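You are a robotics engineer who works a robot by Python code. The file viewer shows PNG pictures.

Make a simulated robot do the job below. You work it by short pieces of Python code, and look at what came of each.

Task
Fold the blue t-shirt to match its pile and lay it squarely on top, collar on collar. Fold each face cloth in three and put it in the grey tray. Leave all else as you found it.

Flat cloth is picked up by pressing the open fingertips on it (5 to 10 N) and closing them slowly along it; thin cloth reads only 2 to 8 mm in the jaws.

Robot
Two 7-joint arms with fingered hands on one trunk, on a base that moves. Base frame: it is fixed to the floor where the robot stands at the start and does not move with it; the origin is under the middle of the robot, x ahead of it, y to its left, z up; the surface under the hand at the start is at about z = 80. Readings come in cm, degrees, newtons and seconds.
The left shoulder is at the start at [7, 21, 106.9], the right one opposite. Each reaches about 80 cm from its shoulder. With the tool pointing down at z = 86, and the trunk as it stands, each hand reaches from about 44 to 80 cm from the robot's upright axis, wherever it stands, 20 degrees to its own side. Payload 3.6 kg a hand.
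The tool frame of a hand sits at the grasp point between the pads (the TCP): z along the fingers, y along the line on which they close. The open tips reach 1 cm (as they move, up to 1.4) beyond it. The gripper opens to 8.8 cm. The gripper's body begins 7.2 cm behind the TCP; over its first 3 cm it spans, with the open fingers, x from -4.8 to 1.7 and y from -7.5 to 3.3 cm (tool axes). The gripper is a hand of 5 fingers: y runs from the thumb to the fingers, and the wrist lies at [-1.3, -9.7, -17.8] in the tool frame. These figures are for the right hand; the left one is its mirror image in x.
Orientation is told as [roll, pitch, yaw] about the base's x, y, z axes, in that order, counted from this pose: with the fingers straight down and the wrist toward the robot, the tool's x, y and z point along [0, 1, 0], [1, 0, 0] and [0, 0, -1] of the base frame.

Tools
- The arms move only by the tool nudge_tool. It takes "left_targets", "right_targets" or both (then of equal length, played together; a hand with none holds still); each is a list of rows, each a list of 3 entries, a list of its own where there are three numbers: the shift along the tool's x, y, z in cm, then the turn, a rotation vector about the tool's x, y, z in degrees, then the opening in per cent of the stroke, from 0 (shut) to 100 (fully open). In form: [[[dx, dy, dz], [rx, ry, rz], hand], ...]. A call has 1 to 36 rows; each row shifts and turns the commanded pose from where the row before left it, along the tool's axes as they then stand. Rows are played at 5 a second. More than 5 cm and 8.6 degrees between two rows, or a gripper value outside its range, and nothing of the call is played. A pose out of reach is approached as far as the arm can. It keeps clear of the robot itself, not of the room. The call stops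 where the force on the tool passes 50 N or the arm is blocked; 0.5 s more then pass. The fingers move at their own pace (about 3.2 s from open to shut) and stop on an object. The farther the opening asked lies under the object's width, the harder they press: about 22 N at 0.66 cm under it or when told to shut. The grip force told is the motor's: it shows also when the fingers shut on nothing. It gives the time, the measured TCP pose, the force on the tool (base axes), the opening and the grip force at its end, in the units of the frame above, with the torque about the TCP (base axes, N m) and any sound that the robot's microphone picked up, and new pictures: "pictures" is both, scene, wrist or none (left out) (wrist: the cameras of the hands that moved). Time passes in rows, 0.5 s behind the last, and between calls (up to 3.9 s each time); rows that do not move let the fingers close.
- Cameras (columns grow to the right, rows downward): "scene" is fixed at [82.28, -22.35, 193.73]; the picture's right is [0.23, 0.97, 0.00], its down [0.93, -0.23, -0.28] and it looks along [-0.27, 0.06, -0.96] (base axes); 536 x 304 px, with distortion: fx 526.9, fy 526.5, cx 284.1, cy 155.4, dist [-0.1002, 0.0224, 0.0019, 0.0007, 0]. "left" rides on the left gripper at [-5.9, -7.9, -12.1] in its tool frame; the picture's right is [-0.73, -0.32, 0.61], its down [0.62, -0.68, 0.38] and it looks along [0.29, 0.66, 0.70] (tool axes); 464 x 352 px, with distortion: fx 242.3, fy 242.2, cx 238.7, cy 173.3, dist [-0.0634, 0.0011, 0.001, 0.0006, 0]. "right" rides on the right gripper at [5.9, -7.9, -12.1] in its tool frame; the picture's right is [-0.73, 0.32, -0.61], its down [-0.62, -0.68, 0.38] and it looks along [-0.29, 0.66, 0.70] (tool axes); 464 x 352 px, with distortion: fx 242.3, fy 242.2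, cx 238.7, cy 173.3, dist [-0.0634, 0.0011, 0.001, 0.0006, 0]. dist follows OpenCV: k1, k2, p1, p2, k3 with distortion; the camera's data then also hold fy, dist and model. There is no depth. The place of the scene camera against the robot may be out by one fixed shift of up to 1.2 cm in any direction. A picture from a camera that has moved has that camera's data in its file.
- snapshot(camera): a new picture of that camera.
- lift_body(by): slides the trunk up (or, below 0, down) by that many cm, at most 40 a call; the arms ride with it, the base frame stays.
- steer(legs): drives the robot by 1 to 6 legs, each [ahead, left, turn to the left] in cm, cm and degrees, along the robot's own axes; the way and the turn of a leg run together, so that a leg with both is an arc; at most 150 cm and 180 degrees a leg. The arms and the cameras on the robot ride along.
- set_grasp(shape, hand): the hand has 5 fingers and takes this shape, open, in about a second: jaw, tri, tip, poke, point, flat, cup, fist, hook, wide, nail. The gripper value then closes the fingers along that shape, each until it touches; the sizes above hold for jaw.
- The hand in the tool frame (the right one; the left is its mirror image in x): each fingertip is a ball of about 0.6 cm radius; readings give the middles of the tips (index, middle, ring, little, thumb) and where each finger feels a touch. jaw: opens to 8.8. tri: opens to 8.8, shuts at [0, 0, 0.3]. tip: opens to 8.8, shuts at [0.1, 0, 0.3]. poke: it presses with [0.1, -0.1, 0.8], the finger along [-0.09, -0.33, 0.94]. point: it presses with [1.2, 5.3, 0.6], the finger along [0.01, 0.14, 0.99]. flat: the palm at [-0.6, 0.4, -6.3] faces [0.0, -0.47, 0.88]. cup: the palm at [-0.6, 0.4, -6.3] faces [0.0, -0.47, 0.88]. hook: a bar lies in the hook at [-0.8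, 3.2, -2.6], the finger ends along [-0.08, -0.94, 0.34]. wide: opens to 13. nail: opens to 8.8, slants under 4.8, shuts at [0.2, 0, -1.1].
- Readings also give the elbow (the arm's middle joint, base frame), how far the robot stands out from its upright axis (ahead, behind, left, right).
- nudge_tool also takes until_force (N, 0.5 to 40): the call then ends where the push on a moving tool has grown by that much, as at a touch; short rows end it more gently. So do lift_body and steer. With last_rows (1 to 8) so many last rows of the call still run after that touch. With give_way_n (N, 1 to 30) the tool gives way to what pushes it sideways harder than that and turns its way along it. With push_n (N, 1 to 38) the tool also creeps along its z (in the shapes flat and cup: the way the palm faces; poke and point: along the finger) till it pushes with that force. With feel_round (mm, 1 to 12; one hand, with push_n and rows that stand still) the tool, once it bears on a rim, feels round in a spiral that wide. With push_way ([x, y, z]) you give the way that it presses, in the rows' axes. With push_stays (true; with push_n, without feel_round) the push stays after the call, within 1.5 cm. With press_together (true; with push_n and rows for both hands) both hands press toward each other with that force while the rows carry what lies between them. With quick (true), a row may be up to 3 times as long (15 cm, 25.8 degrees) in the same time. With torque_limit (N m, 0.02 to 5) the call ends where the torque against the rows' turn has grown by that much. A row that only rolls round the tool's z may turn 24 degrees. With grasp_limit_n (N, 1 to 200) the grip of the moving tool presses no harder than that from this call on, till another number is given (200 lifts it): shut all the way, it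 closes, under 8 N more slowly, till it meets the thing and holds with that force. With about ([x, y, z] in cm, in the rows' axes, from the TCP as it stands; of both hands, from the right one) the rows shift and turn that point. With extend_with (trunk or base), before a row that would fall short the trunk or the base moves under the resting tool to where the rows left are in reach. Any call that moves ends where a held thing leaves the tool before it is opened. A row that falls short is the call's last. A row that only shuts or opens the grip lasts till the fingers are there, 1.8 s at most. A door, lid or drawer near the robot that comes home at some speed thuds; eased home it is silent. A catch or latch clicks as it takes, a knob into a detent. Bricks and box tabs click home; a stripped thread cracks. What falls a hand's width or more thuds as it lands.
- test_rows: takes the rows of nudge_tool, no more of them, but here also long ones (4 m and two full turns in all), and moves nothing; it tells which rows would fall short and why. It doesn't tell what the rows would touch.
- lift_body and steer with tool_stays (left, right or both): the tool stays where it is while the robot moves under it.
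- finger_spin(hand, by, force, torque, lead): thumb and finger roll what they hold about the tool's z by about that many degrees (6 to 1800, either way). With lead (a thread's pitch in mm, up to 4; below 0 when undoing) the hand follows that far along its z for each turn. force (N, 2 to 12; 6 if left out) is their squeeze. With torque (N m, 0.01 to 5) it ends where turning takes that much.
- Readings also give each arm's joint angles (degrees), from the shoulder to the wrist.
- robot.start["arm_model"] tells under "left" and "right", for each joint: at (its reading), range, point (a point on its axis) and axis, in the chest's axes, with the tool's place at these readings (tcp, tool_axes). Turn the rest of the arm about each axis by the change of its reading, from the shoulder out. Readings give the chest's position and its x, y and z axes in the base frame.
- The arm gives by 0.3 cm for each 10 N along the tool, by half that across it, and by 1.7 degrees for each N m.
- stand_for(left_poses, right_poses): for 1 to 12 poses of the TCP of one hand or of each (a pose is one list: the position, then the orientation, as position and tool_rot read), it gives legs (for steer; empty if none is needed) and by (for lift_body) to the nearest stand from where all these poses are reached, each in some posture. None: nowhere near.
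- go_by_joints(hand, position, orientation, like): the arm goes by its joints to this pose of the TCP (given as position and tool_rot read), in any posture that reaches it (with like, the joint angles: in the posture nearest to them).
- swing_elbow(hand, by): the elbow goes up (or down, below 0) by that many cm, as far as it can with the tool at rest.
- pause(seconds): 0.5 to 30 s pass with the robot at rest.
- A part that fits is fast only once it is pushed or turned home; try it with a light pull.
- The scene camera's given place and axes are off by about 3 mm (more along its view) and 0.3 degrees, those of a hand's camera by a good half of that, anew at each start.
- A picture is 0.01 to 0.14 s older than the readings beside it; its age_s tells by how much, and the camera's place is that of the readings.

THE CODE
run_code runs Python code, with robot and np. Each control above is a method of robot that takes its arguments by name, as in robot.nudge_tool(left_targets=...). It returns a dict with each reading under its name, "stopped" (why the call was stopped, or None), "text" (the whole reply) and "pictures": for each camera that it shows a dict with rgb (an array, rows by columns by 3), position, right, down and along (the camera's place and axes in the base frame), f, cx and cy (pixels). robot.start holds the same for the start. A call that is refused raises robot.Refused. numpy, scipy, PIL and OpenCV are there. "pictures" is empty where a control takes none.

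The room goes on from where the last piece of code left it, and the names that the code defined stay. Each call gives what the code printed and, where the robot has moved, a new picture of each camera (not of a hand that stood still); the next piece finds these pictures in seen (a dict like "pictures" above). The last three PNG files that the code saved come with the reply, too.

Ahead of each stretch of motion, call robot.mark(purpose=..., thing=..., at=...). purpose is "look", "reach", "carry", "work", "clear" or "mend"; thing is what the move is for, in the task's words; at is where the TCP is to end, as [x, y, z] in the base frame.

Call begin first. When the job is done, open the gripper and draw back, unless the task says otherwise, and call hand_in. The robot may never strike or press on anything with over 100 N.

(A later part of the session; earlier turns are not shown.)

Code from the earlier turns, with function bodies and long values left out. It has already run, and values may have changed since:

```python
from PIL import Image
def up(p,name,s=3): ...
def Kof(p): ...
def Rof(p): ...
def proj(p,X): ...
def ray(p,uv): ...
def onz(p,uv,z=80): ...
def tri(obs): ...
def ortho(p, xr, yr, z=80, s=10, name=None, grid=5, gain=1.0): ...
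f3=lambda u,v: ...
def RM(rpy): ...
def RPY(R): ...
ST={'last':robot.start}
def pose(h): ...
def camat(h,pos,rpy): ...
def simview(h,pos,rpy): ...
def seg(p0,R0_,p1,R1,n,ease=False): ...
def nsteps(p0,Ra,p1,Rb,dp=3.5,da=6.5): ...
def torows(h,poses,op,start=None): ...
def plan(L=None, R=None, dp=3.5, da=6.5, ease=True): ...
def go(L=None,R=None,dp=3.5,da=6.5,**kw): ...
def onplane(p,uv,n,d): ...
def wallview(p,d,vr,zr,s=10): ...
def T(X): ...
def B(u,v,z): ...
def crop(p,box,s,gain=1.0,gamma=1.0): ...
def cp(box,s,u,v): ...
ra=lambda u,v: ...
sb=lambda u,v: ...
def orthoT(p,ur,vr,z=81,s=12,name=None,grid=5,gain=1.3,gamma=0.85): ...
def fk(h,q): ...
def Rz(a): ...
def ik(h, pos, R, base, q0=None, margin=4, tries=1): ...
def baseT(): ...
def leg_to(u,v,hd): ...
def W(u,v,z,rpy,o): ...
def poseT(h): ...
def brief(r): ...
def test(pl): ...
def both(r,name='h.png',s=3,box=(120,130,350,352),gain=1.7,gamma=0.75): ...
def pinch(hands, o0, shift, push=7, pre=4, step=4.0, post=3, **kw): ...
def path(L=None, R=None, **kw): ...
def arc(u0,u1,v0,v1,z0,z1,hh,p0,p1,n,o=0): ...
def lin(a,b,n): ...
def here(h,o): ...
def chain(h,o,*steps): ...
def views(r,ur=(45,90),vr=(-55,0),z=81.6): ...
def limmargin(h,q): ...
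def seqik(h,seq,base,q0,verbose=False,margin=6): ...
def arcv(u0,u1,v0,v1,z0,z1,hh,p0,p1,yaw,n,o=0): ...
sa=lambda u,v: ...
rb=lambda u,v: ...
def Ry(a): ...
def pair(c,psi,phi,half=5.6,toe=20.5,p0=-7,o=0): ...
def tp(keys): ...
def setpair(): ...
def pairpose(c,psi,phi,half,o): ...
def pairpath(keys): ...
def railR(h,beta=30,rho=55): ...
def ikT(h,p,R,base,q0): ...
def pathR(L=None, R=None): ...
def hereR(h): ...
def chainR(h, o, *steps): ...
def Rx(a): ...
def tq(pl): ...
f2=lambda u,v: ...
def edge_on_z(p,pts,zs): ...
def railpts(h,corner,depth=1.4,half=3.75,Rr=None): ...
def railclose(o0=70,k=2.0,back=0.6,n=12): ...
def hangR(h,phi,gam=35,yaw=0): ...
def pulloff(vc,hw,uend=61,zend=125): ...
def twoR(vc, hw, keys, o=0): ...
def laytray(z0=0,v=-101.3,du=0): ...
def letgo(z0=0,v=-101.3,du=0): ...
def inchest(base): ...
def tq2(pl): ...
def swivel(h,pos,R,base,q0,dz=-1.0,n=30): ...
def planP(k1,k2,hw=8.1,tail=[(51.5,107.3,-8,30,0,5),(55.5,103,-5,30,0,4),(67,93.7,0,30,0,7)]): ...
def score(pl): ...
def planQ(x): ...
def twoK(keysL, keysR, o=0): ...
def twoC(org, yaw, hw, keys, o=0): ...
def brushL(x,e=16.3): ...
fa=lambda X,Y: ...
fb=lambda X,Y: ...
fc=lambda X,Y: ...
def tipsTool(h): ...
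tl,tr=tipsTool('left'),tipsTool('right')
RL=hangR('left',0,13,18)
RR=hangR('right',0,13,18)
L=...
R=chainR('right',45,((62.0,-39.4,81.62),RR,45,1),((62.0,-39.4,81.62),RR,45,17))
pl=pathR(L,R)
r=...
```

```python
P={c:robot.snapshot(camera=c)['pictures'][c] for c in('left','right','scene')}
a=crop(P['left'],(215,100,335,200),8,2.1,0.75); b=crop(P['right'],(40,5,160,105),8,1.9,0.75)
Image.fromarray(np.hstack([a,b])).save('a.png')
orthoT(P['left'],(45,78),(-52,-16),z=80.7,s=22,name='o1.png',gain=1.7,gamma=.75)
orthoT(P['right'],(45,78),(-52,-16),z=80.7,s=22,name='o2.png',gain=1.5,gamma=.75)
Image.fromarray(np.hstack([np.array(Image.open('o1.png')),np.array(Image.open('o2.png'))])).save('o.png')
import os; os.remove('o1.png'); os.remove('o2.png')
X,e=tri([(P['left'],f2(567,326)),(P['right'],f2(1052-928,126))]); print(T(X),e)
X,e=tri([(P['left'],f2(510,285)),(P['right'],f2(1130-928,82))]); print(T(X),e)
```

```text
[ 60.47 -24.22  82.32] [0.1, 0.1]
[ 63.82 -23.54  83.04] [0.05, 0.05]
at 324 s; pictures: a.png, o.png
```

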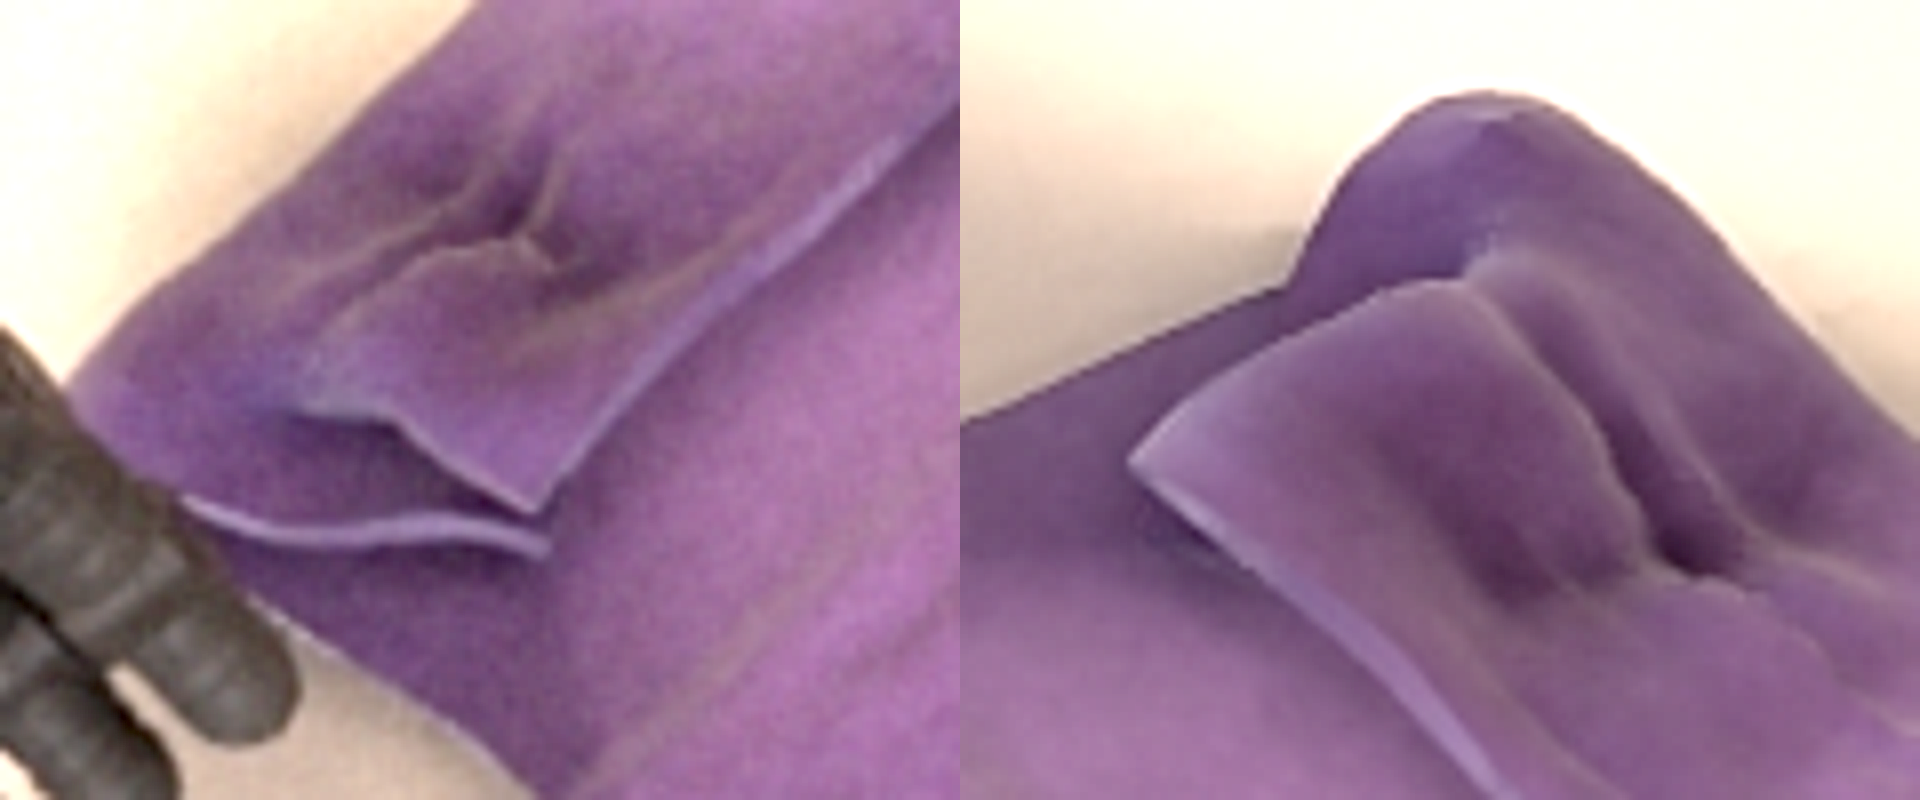

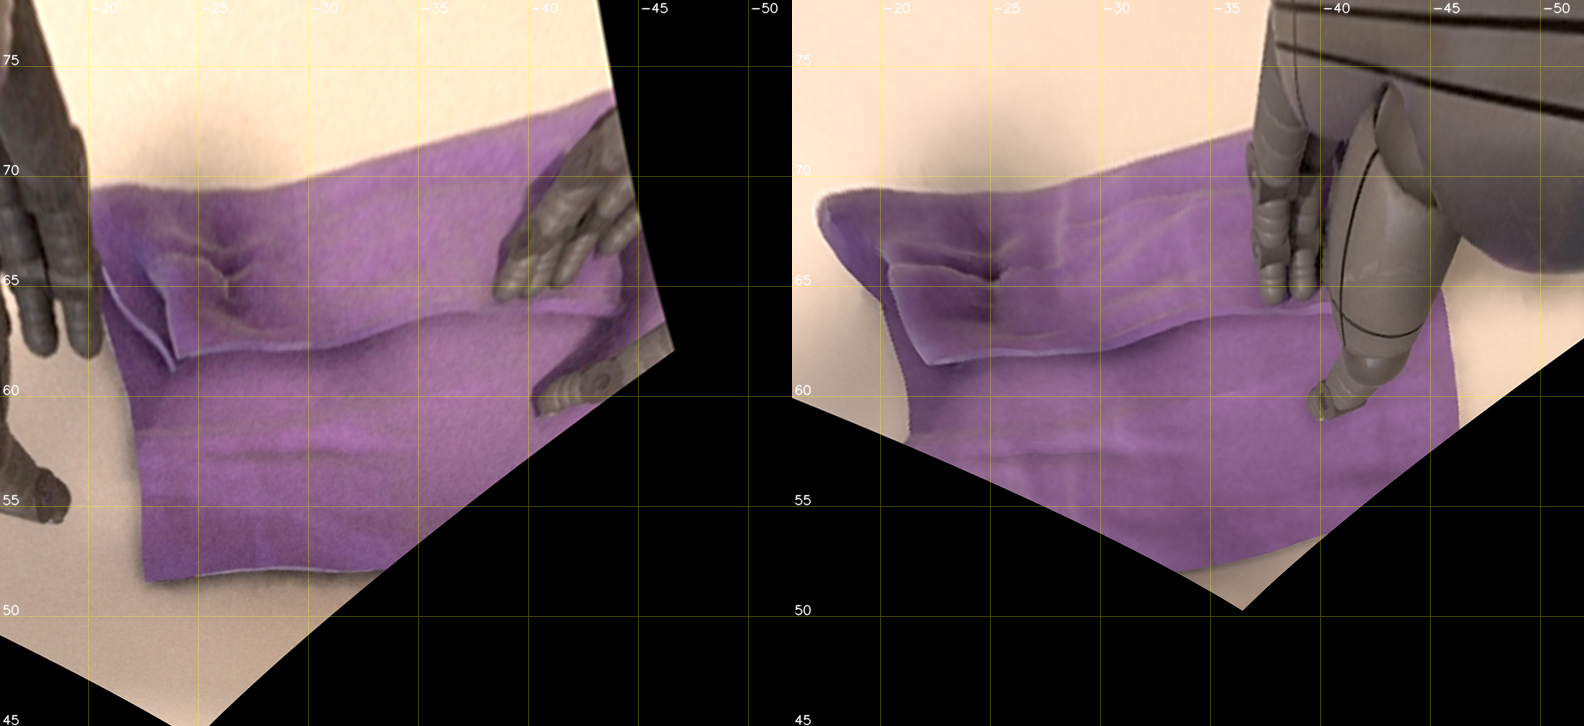

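```python
org=(52.3,-34.3); yw=9
def CP(s,t,z): 
    p=np.array([org[0],org[1],0])+Rz(yw)@np.array([s,t,0]); p[2]=z; return p
def CR(h,p,toe=0): return Rz(yw)@hangR(h,p,toe)
L=chainR('left',45,(CP(2.5,11,85.8),CR('left',-2),45,4),(CP(1.75,8.9,82.8),CR('left',-3),45,5))
R=chainR('right',45,(np.array([60.8,-40,85]),hangR('right',0,9,15),45,3),(CP(2.3,-9.5,84.6),CR('right',-3),45,4),(CP(1.6,-9.8,82.8),CR('right',-3),45,2))
pl=pathR(L,R)
if tq(pl):
    robot.mark(purpose='reach',thing='purple face cloth',at=list(B(*CP(1.6,-9.8,81.3))))
    r=brief(robot.nudge_tool(**pl))
    L=chainR('left',45,(CP(1.75,8.9,81.3),CR('left',-3),45,4)); R=chainR('right',45,(CP(1.6,-9.8,81.3),CR('right',-3),45,4))
    r=brief(robot.nudge_tool(**pathR(L,R),until_force=5,pictures='both'))
    both(r,box=(0,0,464,352),s=2,gain=1.6)
```

```text
['every row is in reach']
t 326.4 stopped: None base (12.33, -54.13, 0.3, 118.91)
  left [ 52.65 -25.21  82.76] [ 0.  -3.   9.1] F [ 0.09 -0.11 -0.4 ] open 3.84 grip 0.0 elbow [ 29.  -4. 115.]
  right [ 55.4  -43.75  82.61] [ 0.  -2.6  9. ] F [-0.09  0.11  0.9 ] open 3.84 grip 0.1 elbow [ 50. -72. 114.]
   left joints allow a turn about the tool's z of: [40.0, -70.0] | right joints allow a turn about the tool's z of: [50.0, -160.0]
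t 327.8 stopped: None base (12.33, -54.13, 0.3, 118.97)
  left [ 52.71 -25.18  81.37] [ 0.  -3.   9.1] F [ 0.17 -0.32 -0.3 ] open 3.84 grip 0.0 elbow [ 29.  -4. 114.]
  right [ 55.45 -43.71  81.32] [ 0.  -3.1  9. ] F [-0.41 -0.06  0.5 ] open 3.84 grip 0.1 elbow [ 49. -72. 113.]
   left joints allow a turn about the tool's z of: [50.0, -70.0] | right joints allow a turn about the tool's z of: [50.0, -160.0]
at 328 s; pictures: scene, right, left, h.png
```

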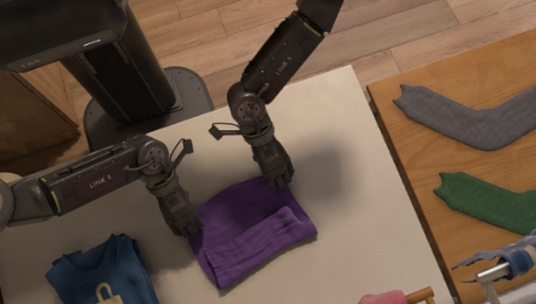

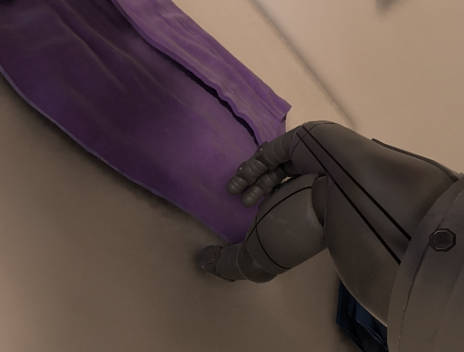

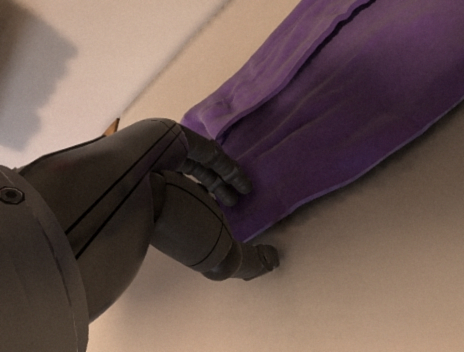

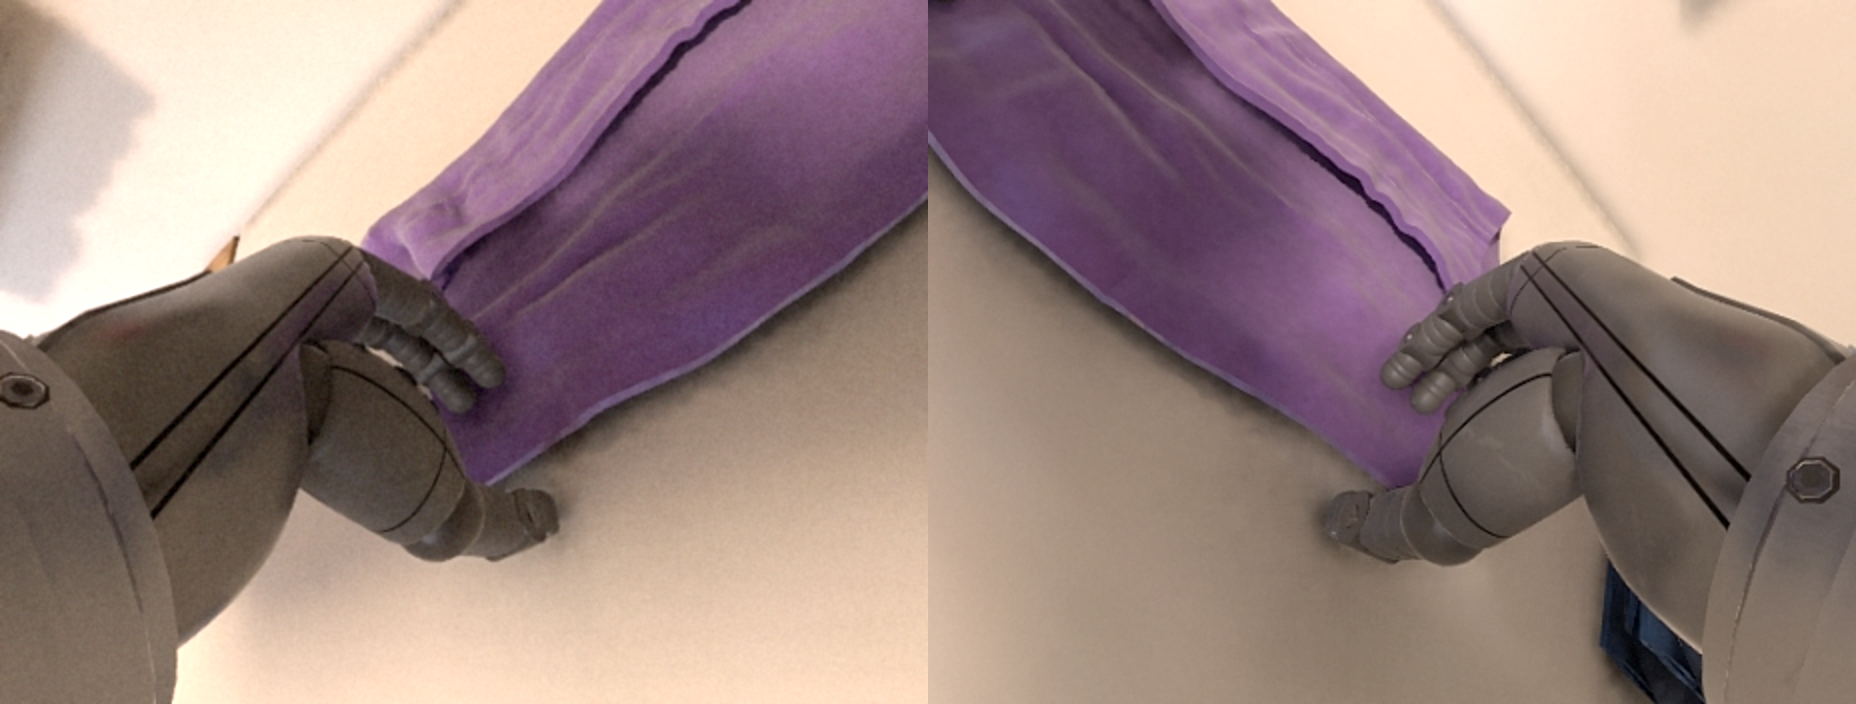

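```python
robot.mark(purpose='work',thing='purple face cloth',at=list(B(*CP(3.1,-9.8,81.1))))
sh=tuple(Rz(yw)@np.array([1.5,0,0]))
r=pinch(['left','right'],45,{'left':sh,'right':sh})
both(r,box=(0,0,464,352),s=2,gain=1.6)
```

```text
t 332.2 stopped: None base (12.34, -54.13, 0.3, 118.98)
  left [ 54.12 -25.16  81.1 ] [-0.1 -3.1  8.8] F [-0.83 -2.93  7.4 ] open 0.74 grip 22.3 elbow [ 30.  -5. 114.]
  right [ 56.8  -43.38  81.1 ] [ 0.2 -3.3  9. ] F [-1.05  2.33  7.5 ] open 0.44 grip 21.8 elbow [ 49. -72. 112.]
   left joints allow a turn about the tool's z of: [50.0, -30.0] | right joints allow a turn about the tool's z of: [50.0, -80.0]
at 332 s; pictures: scene, right, left, h.png
```

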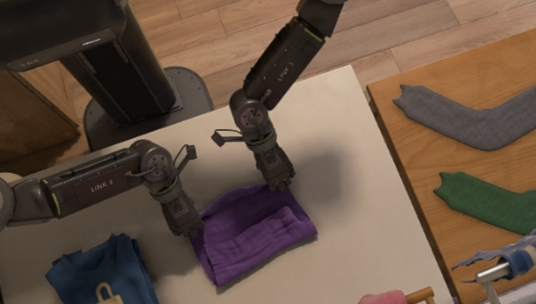

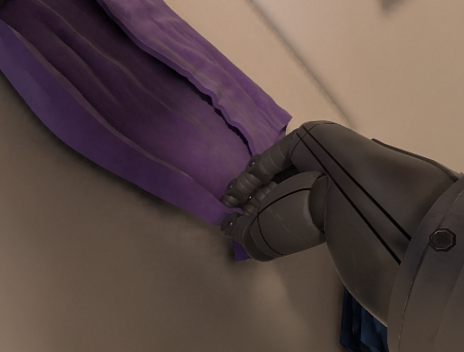

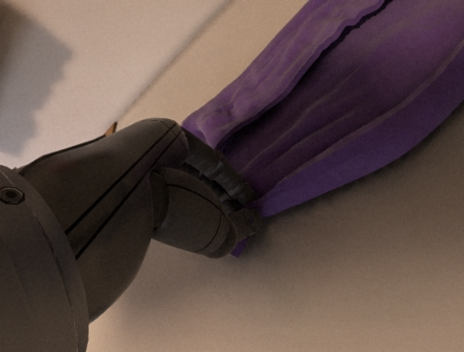

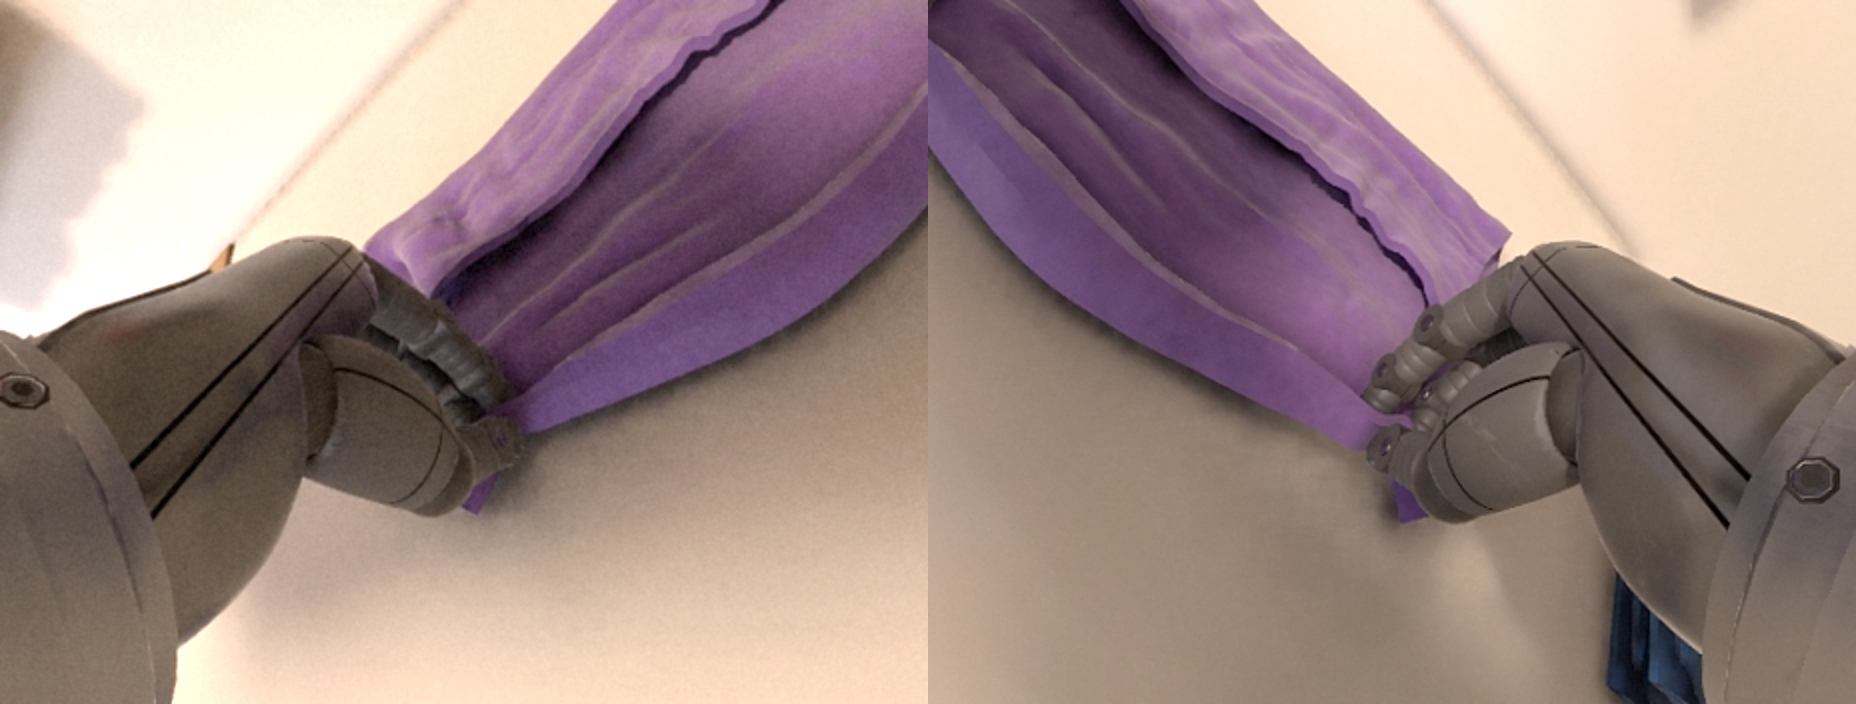

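```python
def toC(p): return Rz(-yw)@(np.array(p)-[org[0],org[1],0])
def arcC(h,s1,t1,z1,hh,p0,p1,n):
    s0,t0,z0=toC(poseT(h)[0]); out=[]
    for (s_,t_,z_,rp,o) in arc(s0,s1,t0,t1,z0,z1,hh,p0,p1,n):
        out.append((CP(s_,t_,z_),CR(h,rp[1]),0))
    return out
print(toC(poseT('left')[0]),toC(poseT('right')[0]))
L=arcC('left',15.2,8.7,83.3,3.7,-3,15,14); R=arcC('right',15.5,-9.45,83.2,3.7,-3,15,14)
pl=pathR(L,R)
if tq(pl):
    robot.mark(purpose='work',thing='purple face cloth',at=list(B(*R[-1][0])))
    r=brief(robot.nudge_tool(**pl,pictures='both'))
    both(r,box=(0,0,464,352),s=2,gain=1.6)
    orthoT(r['pictures']['scene'],(45,85),(-58,-14),z=81.3,s=20,name='o.png',gain=1.6)
```

```text
[ 3.22740379  8.74276071 81.1       ] [ 3.02417259 -9.67216523 81.1       ]
['every row is in reach']
t 335.8 stopped: None base (12.33, -54.13, 0.3, 119.0)
  left [ 65.96 -23.13  82.89] [ 0.1 15.4  9.1] F [ 0.66 -2.19  0.1 ] open 0.63 grip 22.2 elbow [ 39.  -9. 116.]
  right [ 69.24 -41.25  82.86] [-0.2 15.3  9.1] F [-0.91  1.81  0.9 ] open 0.19 grip 21.9 elbow [ 47. -66. 110.]
   left joints allow a turn about the tool's z of: [90.0, -90.0] | right joints allow a turn about the tool's z of: [20.0, -50.0]
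at 336 s; pictures: scene, right, left, h.png, o.png
```

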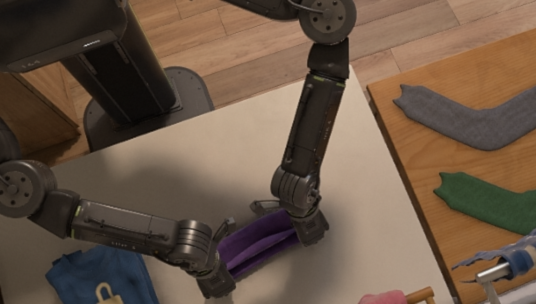

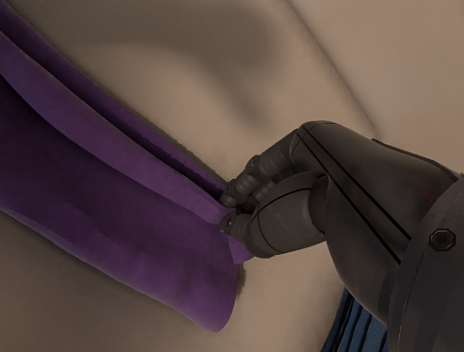

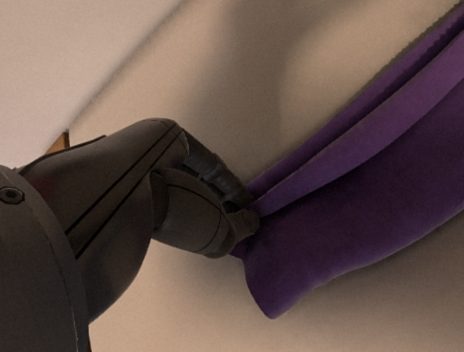

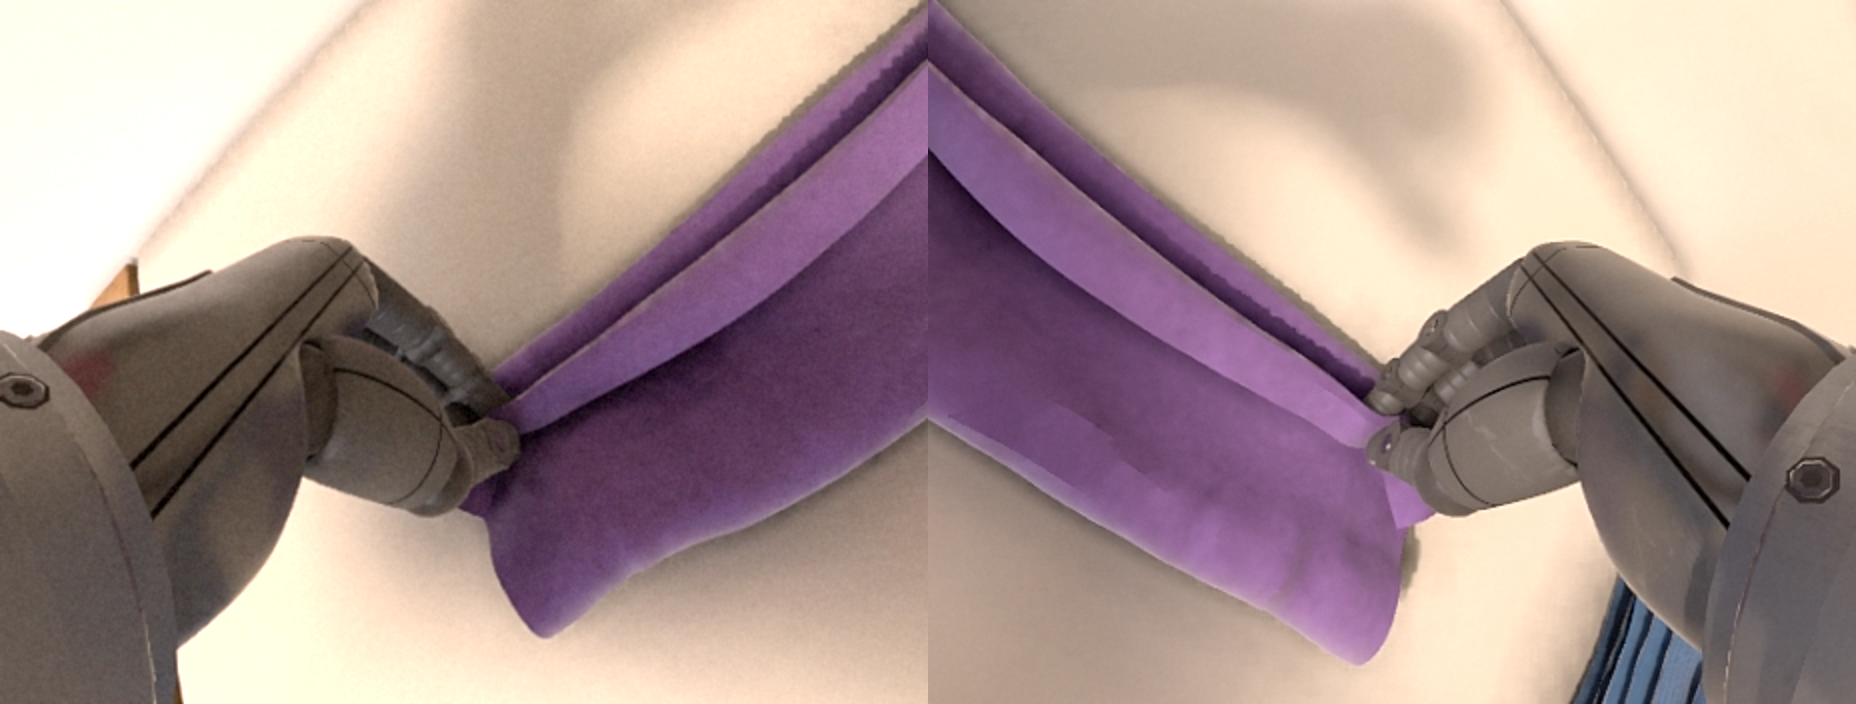

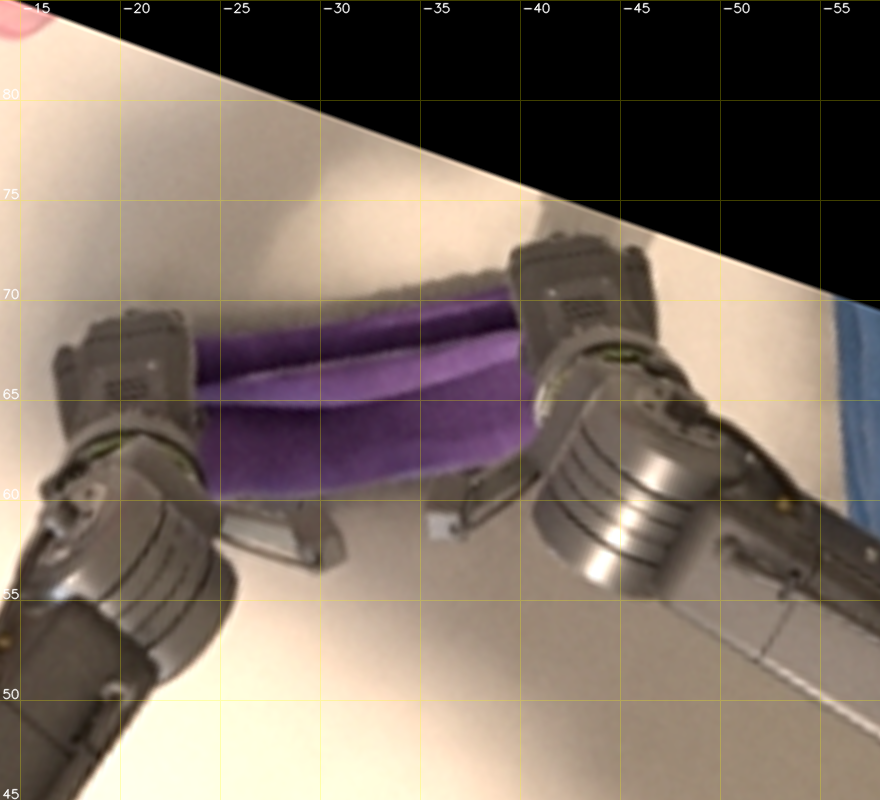

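```python
def brush2(h,tail):
    s0,t0,z0=toC(poseT(h)[0])
    return chainR(h,0,(CP(s0+0.5,t0,83.0),CR(h,13),20,2),(CP(s0+2.5,t0,83.0),CR(h,7),45,4),(CP(s0+7,t0,83.05),CR(h,0),45,5),*tail)
L=brush2('left',[(CP(22,11,88),CR('left',-5),45,3),(np.array([62,-17,96]),RM((0,-15,0)),50,9)])
R=brush2('right',[(CP(22,-10,87.5),RM((0,-3,28)),48,3),(CP(13.6,-10.3,89),RM((0,-6,92)),55,9)])
pl=pathR(L,R); print(score(pl))
Rp=R+[(CP(13.6,-10.3,89-i*1.9),RM((0,-6,92+i)),55) for i in range(1,5)]
print(score(pathR(L+[L[-1]]*4,Rp)))
```

```text
(0, 'OK')
(0, 'OK')
at 336 s; pictures: scene
```

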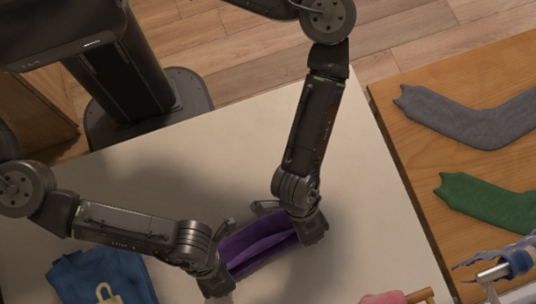

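```python
robot.mark(purpose='work',thing='purple face cloth',at=list(B(*R[10][0])))
r=brief(robot.nudge_tool(**pl,pictures='both'))
print(r['left_joint angles'],r['right_joint angles'])
both(r,box=(0,0,464,352),s=2,gain=1.6)
orthoT(r['pictures']['scene'],(45,85),(-58,-14),z=81.5,s=20,name='o.png',gain=1.6)
```

```text
t 341.1 stopped: None base (12.34, -54.13, 0.3, 118.9)
  left [ 62.05 -17.03  96.08] [ -0.1 -15.2   0.1] F [ 0.11 -0.82 -0.5 ] open 4.28 grip 0.0 elbow [ 23.  -3. 118.]
  right [ 67.38 -42.45  89.03] [ 0.1 -6.1 91.8] F [-0.56  0.36 -0.1 ] open 4.77 grip 0.0 elbow [ 49. -75. 109.]
   left joints allow a turn about the tool's z of: [10.0, -50.0] | right joints allow a turn about the tool's z of: [140.0, -30.0]
[88.7, 88.8, -104.6, 121.8, 36.3, -38.6, 60.5] [69.5, 5.1, -78.8, 57.6, 100.5, -55.7, -51.7]
at 341 s; pictures: scene, right, left, h.png, o.png
```

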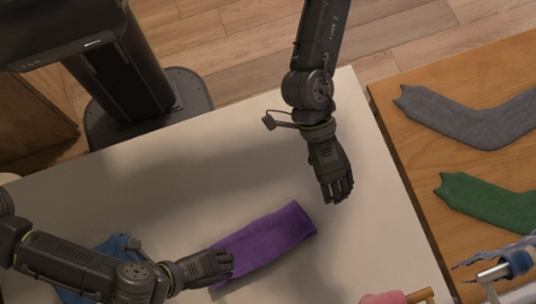

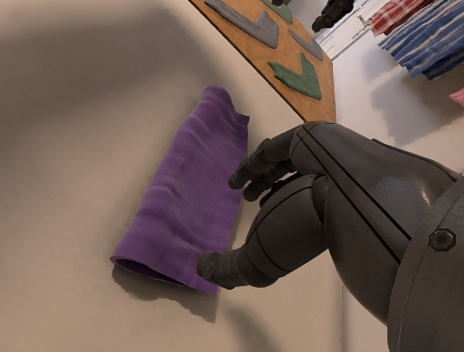

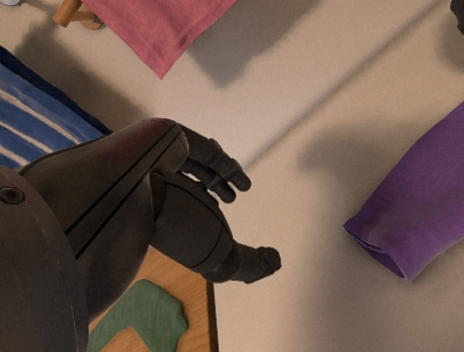

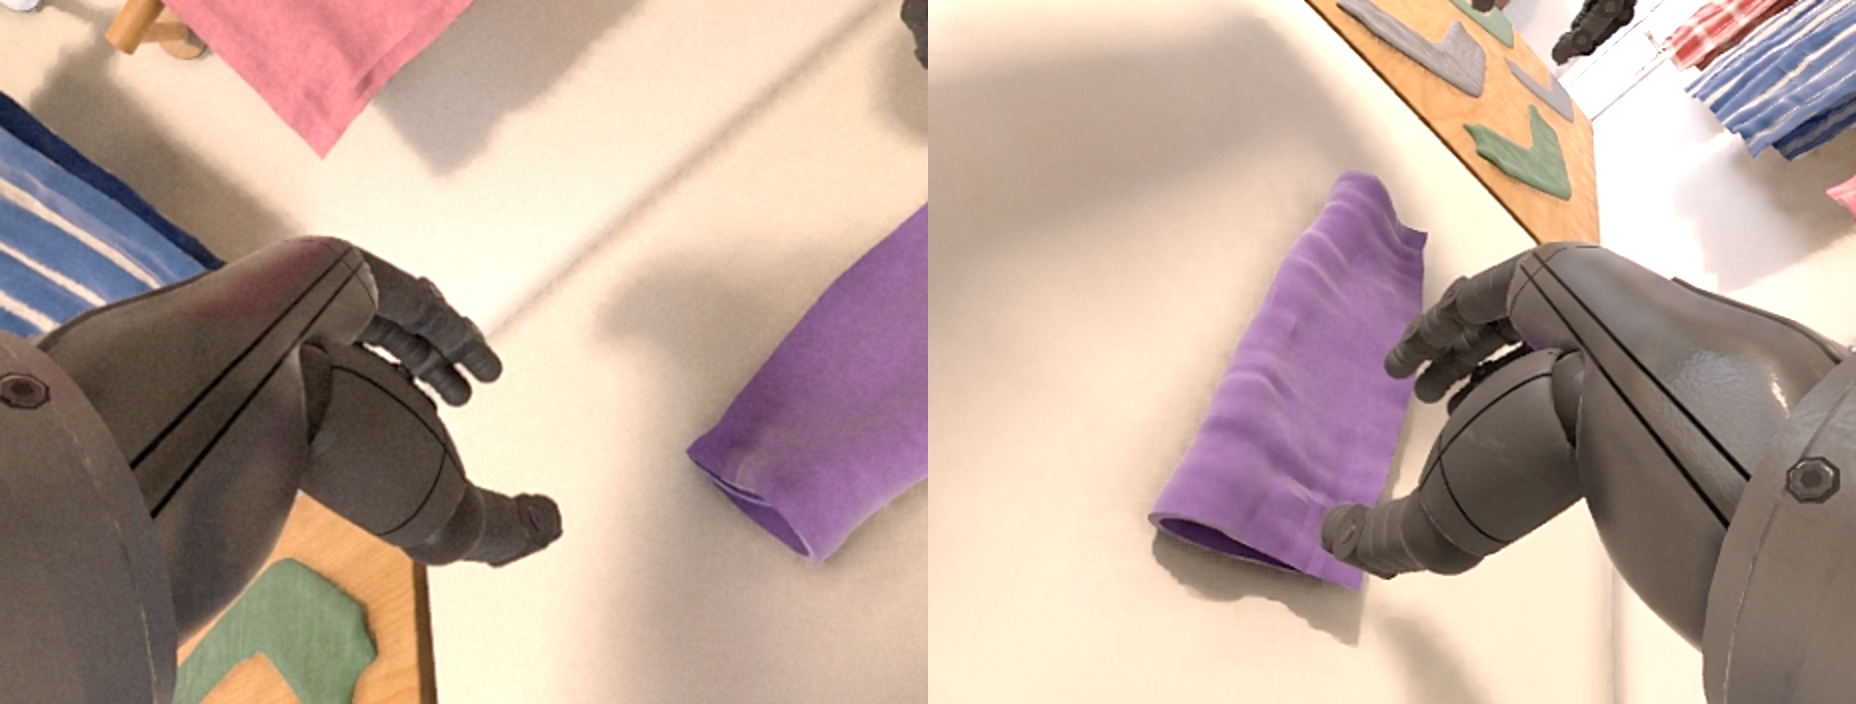

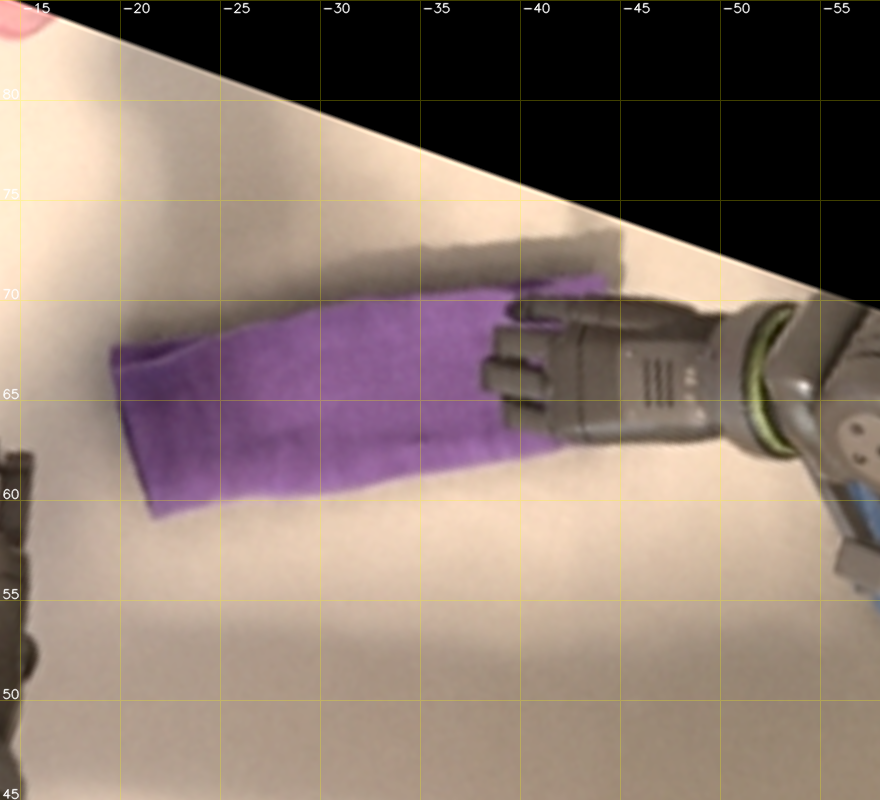

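```python
P=r['pictures']
Image.fromarray(crop(P['right'],(95,215,255,335),7,1.7,0.75)).save('a.png')
Image.fromarray(crop(P['scene'],(190,230,270,304),10,1.8,0.75)).save('c.png')
for z in (80.5,81.5,82.5):
    print(z,[T(onz(P['right'],f2(x-928,y),z)[0]).round(1).tolist() for x,y in[(1150,517),(1358,588),(1250,555)]])
```

```text
80.5 [[63.6, -45.4, 80.5], [72.9, -43.2, 80.5], [67.7, -44.5, 80.5]]
81.5 [[63.5, -45.7, 81.5], [72.3, -43.6, 81.5], [67.4, -44.9, 81.5]]
82.5 [[63.4, -46.0, 82.5], [71.8, -44.0, 82.5], [67.1, -45.2, 82.5]]
at 341 s; pictures: a.png, c.png
```

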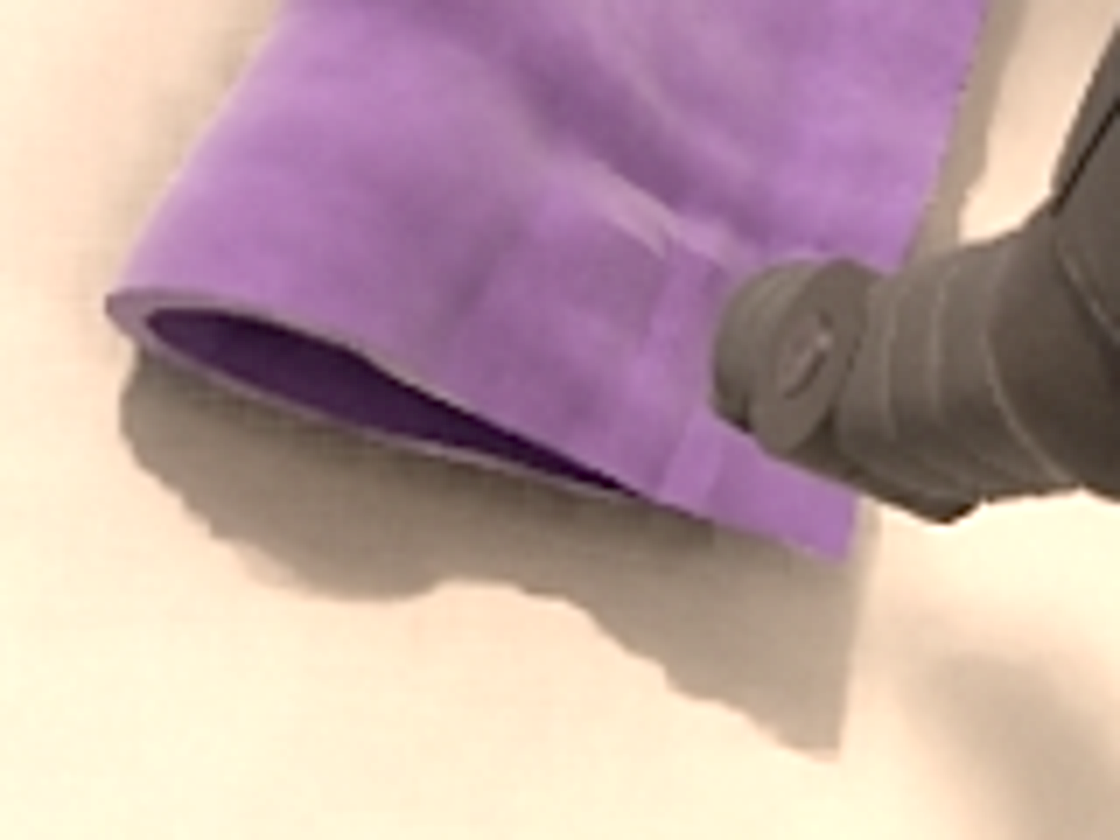

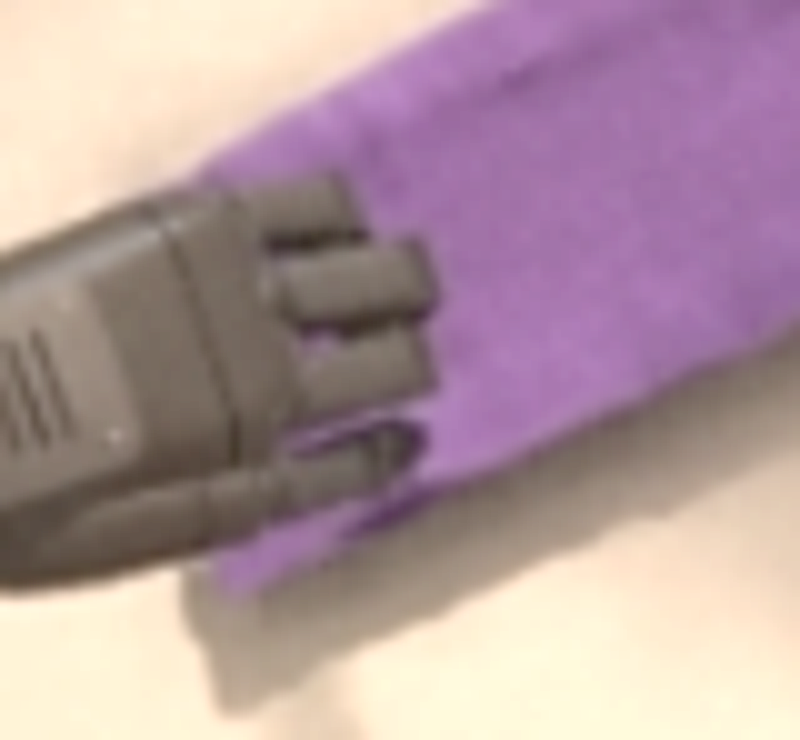

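```python
Rp=RM((0,-6,97))
robot.mark(purpose='reach',thing='purple face cloth',at=list(B(67.0,-42.85,81.4)))
R=chainR('right',55,((67.0,-42.85,83.3),Rp,55,4)); pl=pathR(None,R)
if tq(pl):
    r=brief(robot.nudge_tool(**pl))
    r=brief(robot.nudge_tool(**pathR(None,chainR('right',55,((67.0,-42.85,81.4),Rp,55,4))),until_force=5,pictures='wrist'))
    Image.fromarray(crop(r['pictures']['right'],(0,0,464,352),2,1.6,0.75)).save('a.png')
    r=pinch(['right'],55,{'right':(-0.25,2.0,0)})
    Image.fromarray(crop(r['pictures']['right'],(0,0,464,352),2,1.6,0.75)).save('b.png')
```

```text
['every row is in reach']
t 342.3 stopped: None base (12.33, -54.13, 0.3, 118.91)
  left [ 62.02 -17.02  96.07] [ -0.1 -15.1   0.1] F [ 0.14 -0.52 -0.4 ] open 4.28 grip 0.1 elbow [ 23.  -3. 118.]
  right [ 66.96 -42.83  83.23] [-0.2 -5.8 96.9] F [-0.53  0.66  0.4 ] open 4.77 grip 0.0 elbow [ 47. -73. 106.]
   right joints allow a turn about the tool's z of: [30.0, -10.0]
t 343.7 stopped: None base (12.33, -54.13, 0.3, 118.97)
  left [ 62.   -17.03  96.07] [ -0.1 -15.2   0.1] F [ 0.17 -0.32 -0.2 ] open 4.28 grip 0.2 elbow [ 23.  -3. 118.]
  right [ 66.96 -42.83  81.54] [ 0.2 -6.1 96.9] F [-0.18  0.22  2.9 ] open 4.79 grip 0.0 elbow [ 47. -72. 106.]
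   right joints allow a turn about the tool's z of: [30.0, -10.0]
t 348.2 stopped: None base (12.33, -54.13, 0.3, 118.97)
  left [ 61.95 -17.03  96.11] [ -0.1 -15.2   0.1] F [-0.04 -0.4   0.  ] open 4.28 grip 0.1 elbow [ 23.  -3. 118.]
  right [ 66.78 -40.88  81.56] [ 0.2 -6.1 96.9] F [-1.87 -1.4   7.6 ] open 0.93 grip 21.8 elbow [ 47. -69. 106.]
   right joints allow a turn about the tool's z of: [30.0, 0.0]
at 348 s; pictures: scene, right, a.png, b.png
```

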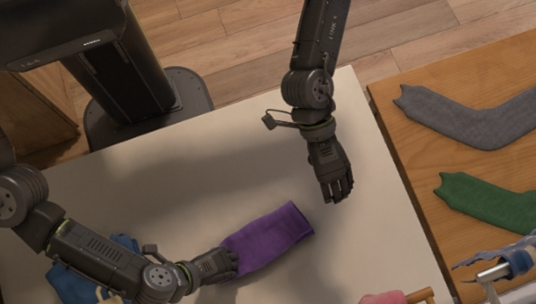

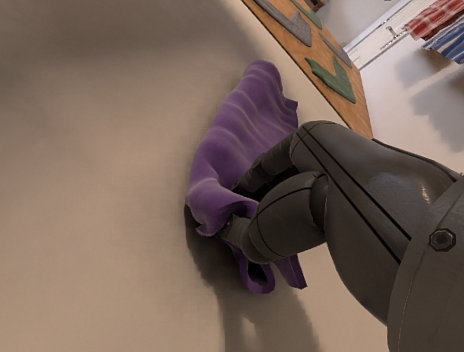

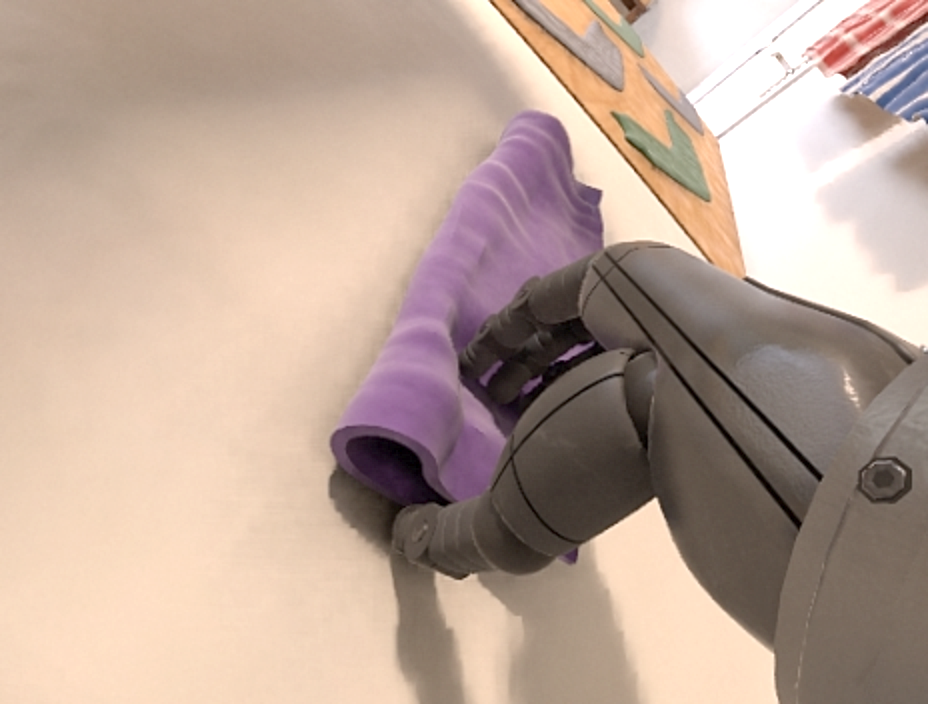

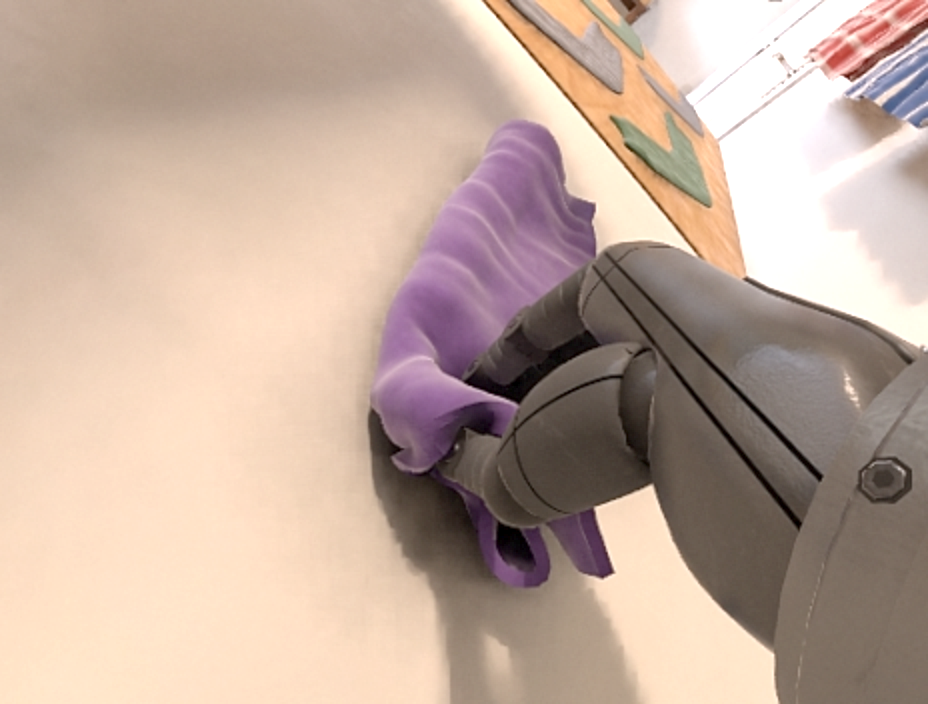

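```python
R=chainR('right',0,((66.5,-39,90),RM((0,-14,96)),0,6),((66,-36.5,100),RM((0,-25,90)),0,6),((66,-42,110),RM((0,-32,65)),0,6),((66,-70,113),RM((0,-30,22)),0,8),((70.5,-101,110.4),RM((0,-25,0)),0,10))
pl=pathR(None,R); print(len(R),max(np.linalg.norm(x[0]) for x in pl['right_targets']),max(np.linalg.norm(x[1]) for x in pl['right_targets']))
if tq(pl):
    robot.mark(purpose='carry',thing='purple face cloth',at=list(B(53.4,-101.3,84.1)))
    r=brief(robot.nudge_tool(**pl,pictures='both'))
    print(r['right_joint angles'])
    Image.fromarray(crop(r['pictures']['right'],(0,0,464,352),2,1.6,0.75)).save('a.png')
```

```text
36 4.184005063333457 5.380556452635731
['every row is in reach']
t 356.7 stopped: None base (12.33, -54.13, 0.3, 119.17)
  left [ 61.99 -17.11  96.08] [  0.3 -15.2   0. ] F [ 0.12 -0.72  0.  ] open 4.28 grip 0.0 elbow [ 23.  -3. 118.]
  right [  70.6  -100.99  110.12] [ -0.1 -25.1   0.4] F [ 0.21  0.08 -0.5 ] open 0.42 grip 22.1 elbow [  25. -106.  119.]
   right joints allow a turn about the tool's z of: [60.0, -80.0]
[73.1, 84.6, -66.2, 96.9, 71.8, -36.7, 19.6]
at 357 s; pictures: scene, right, a.png
```

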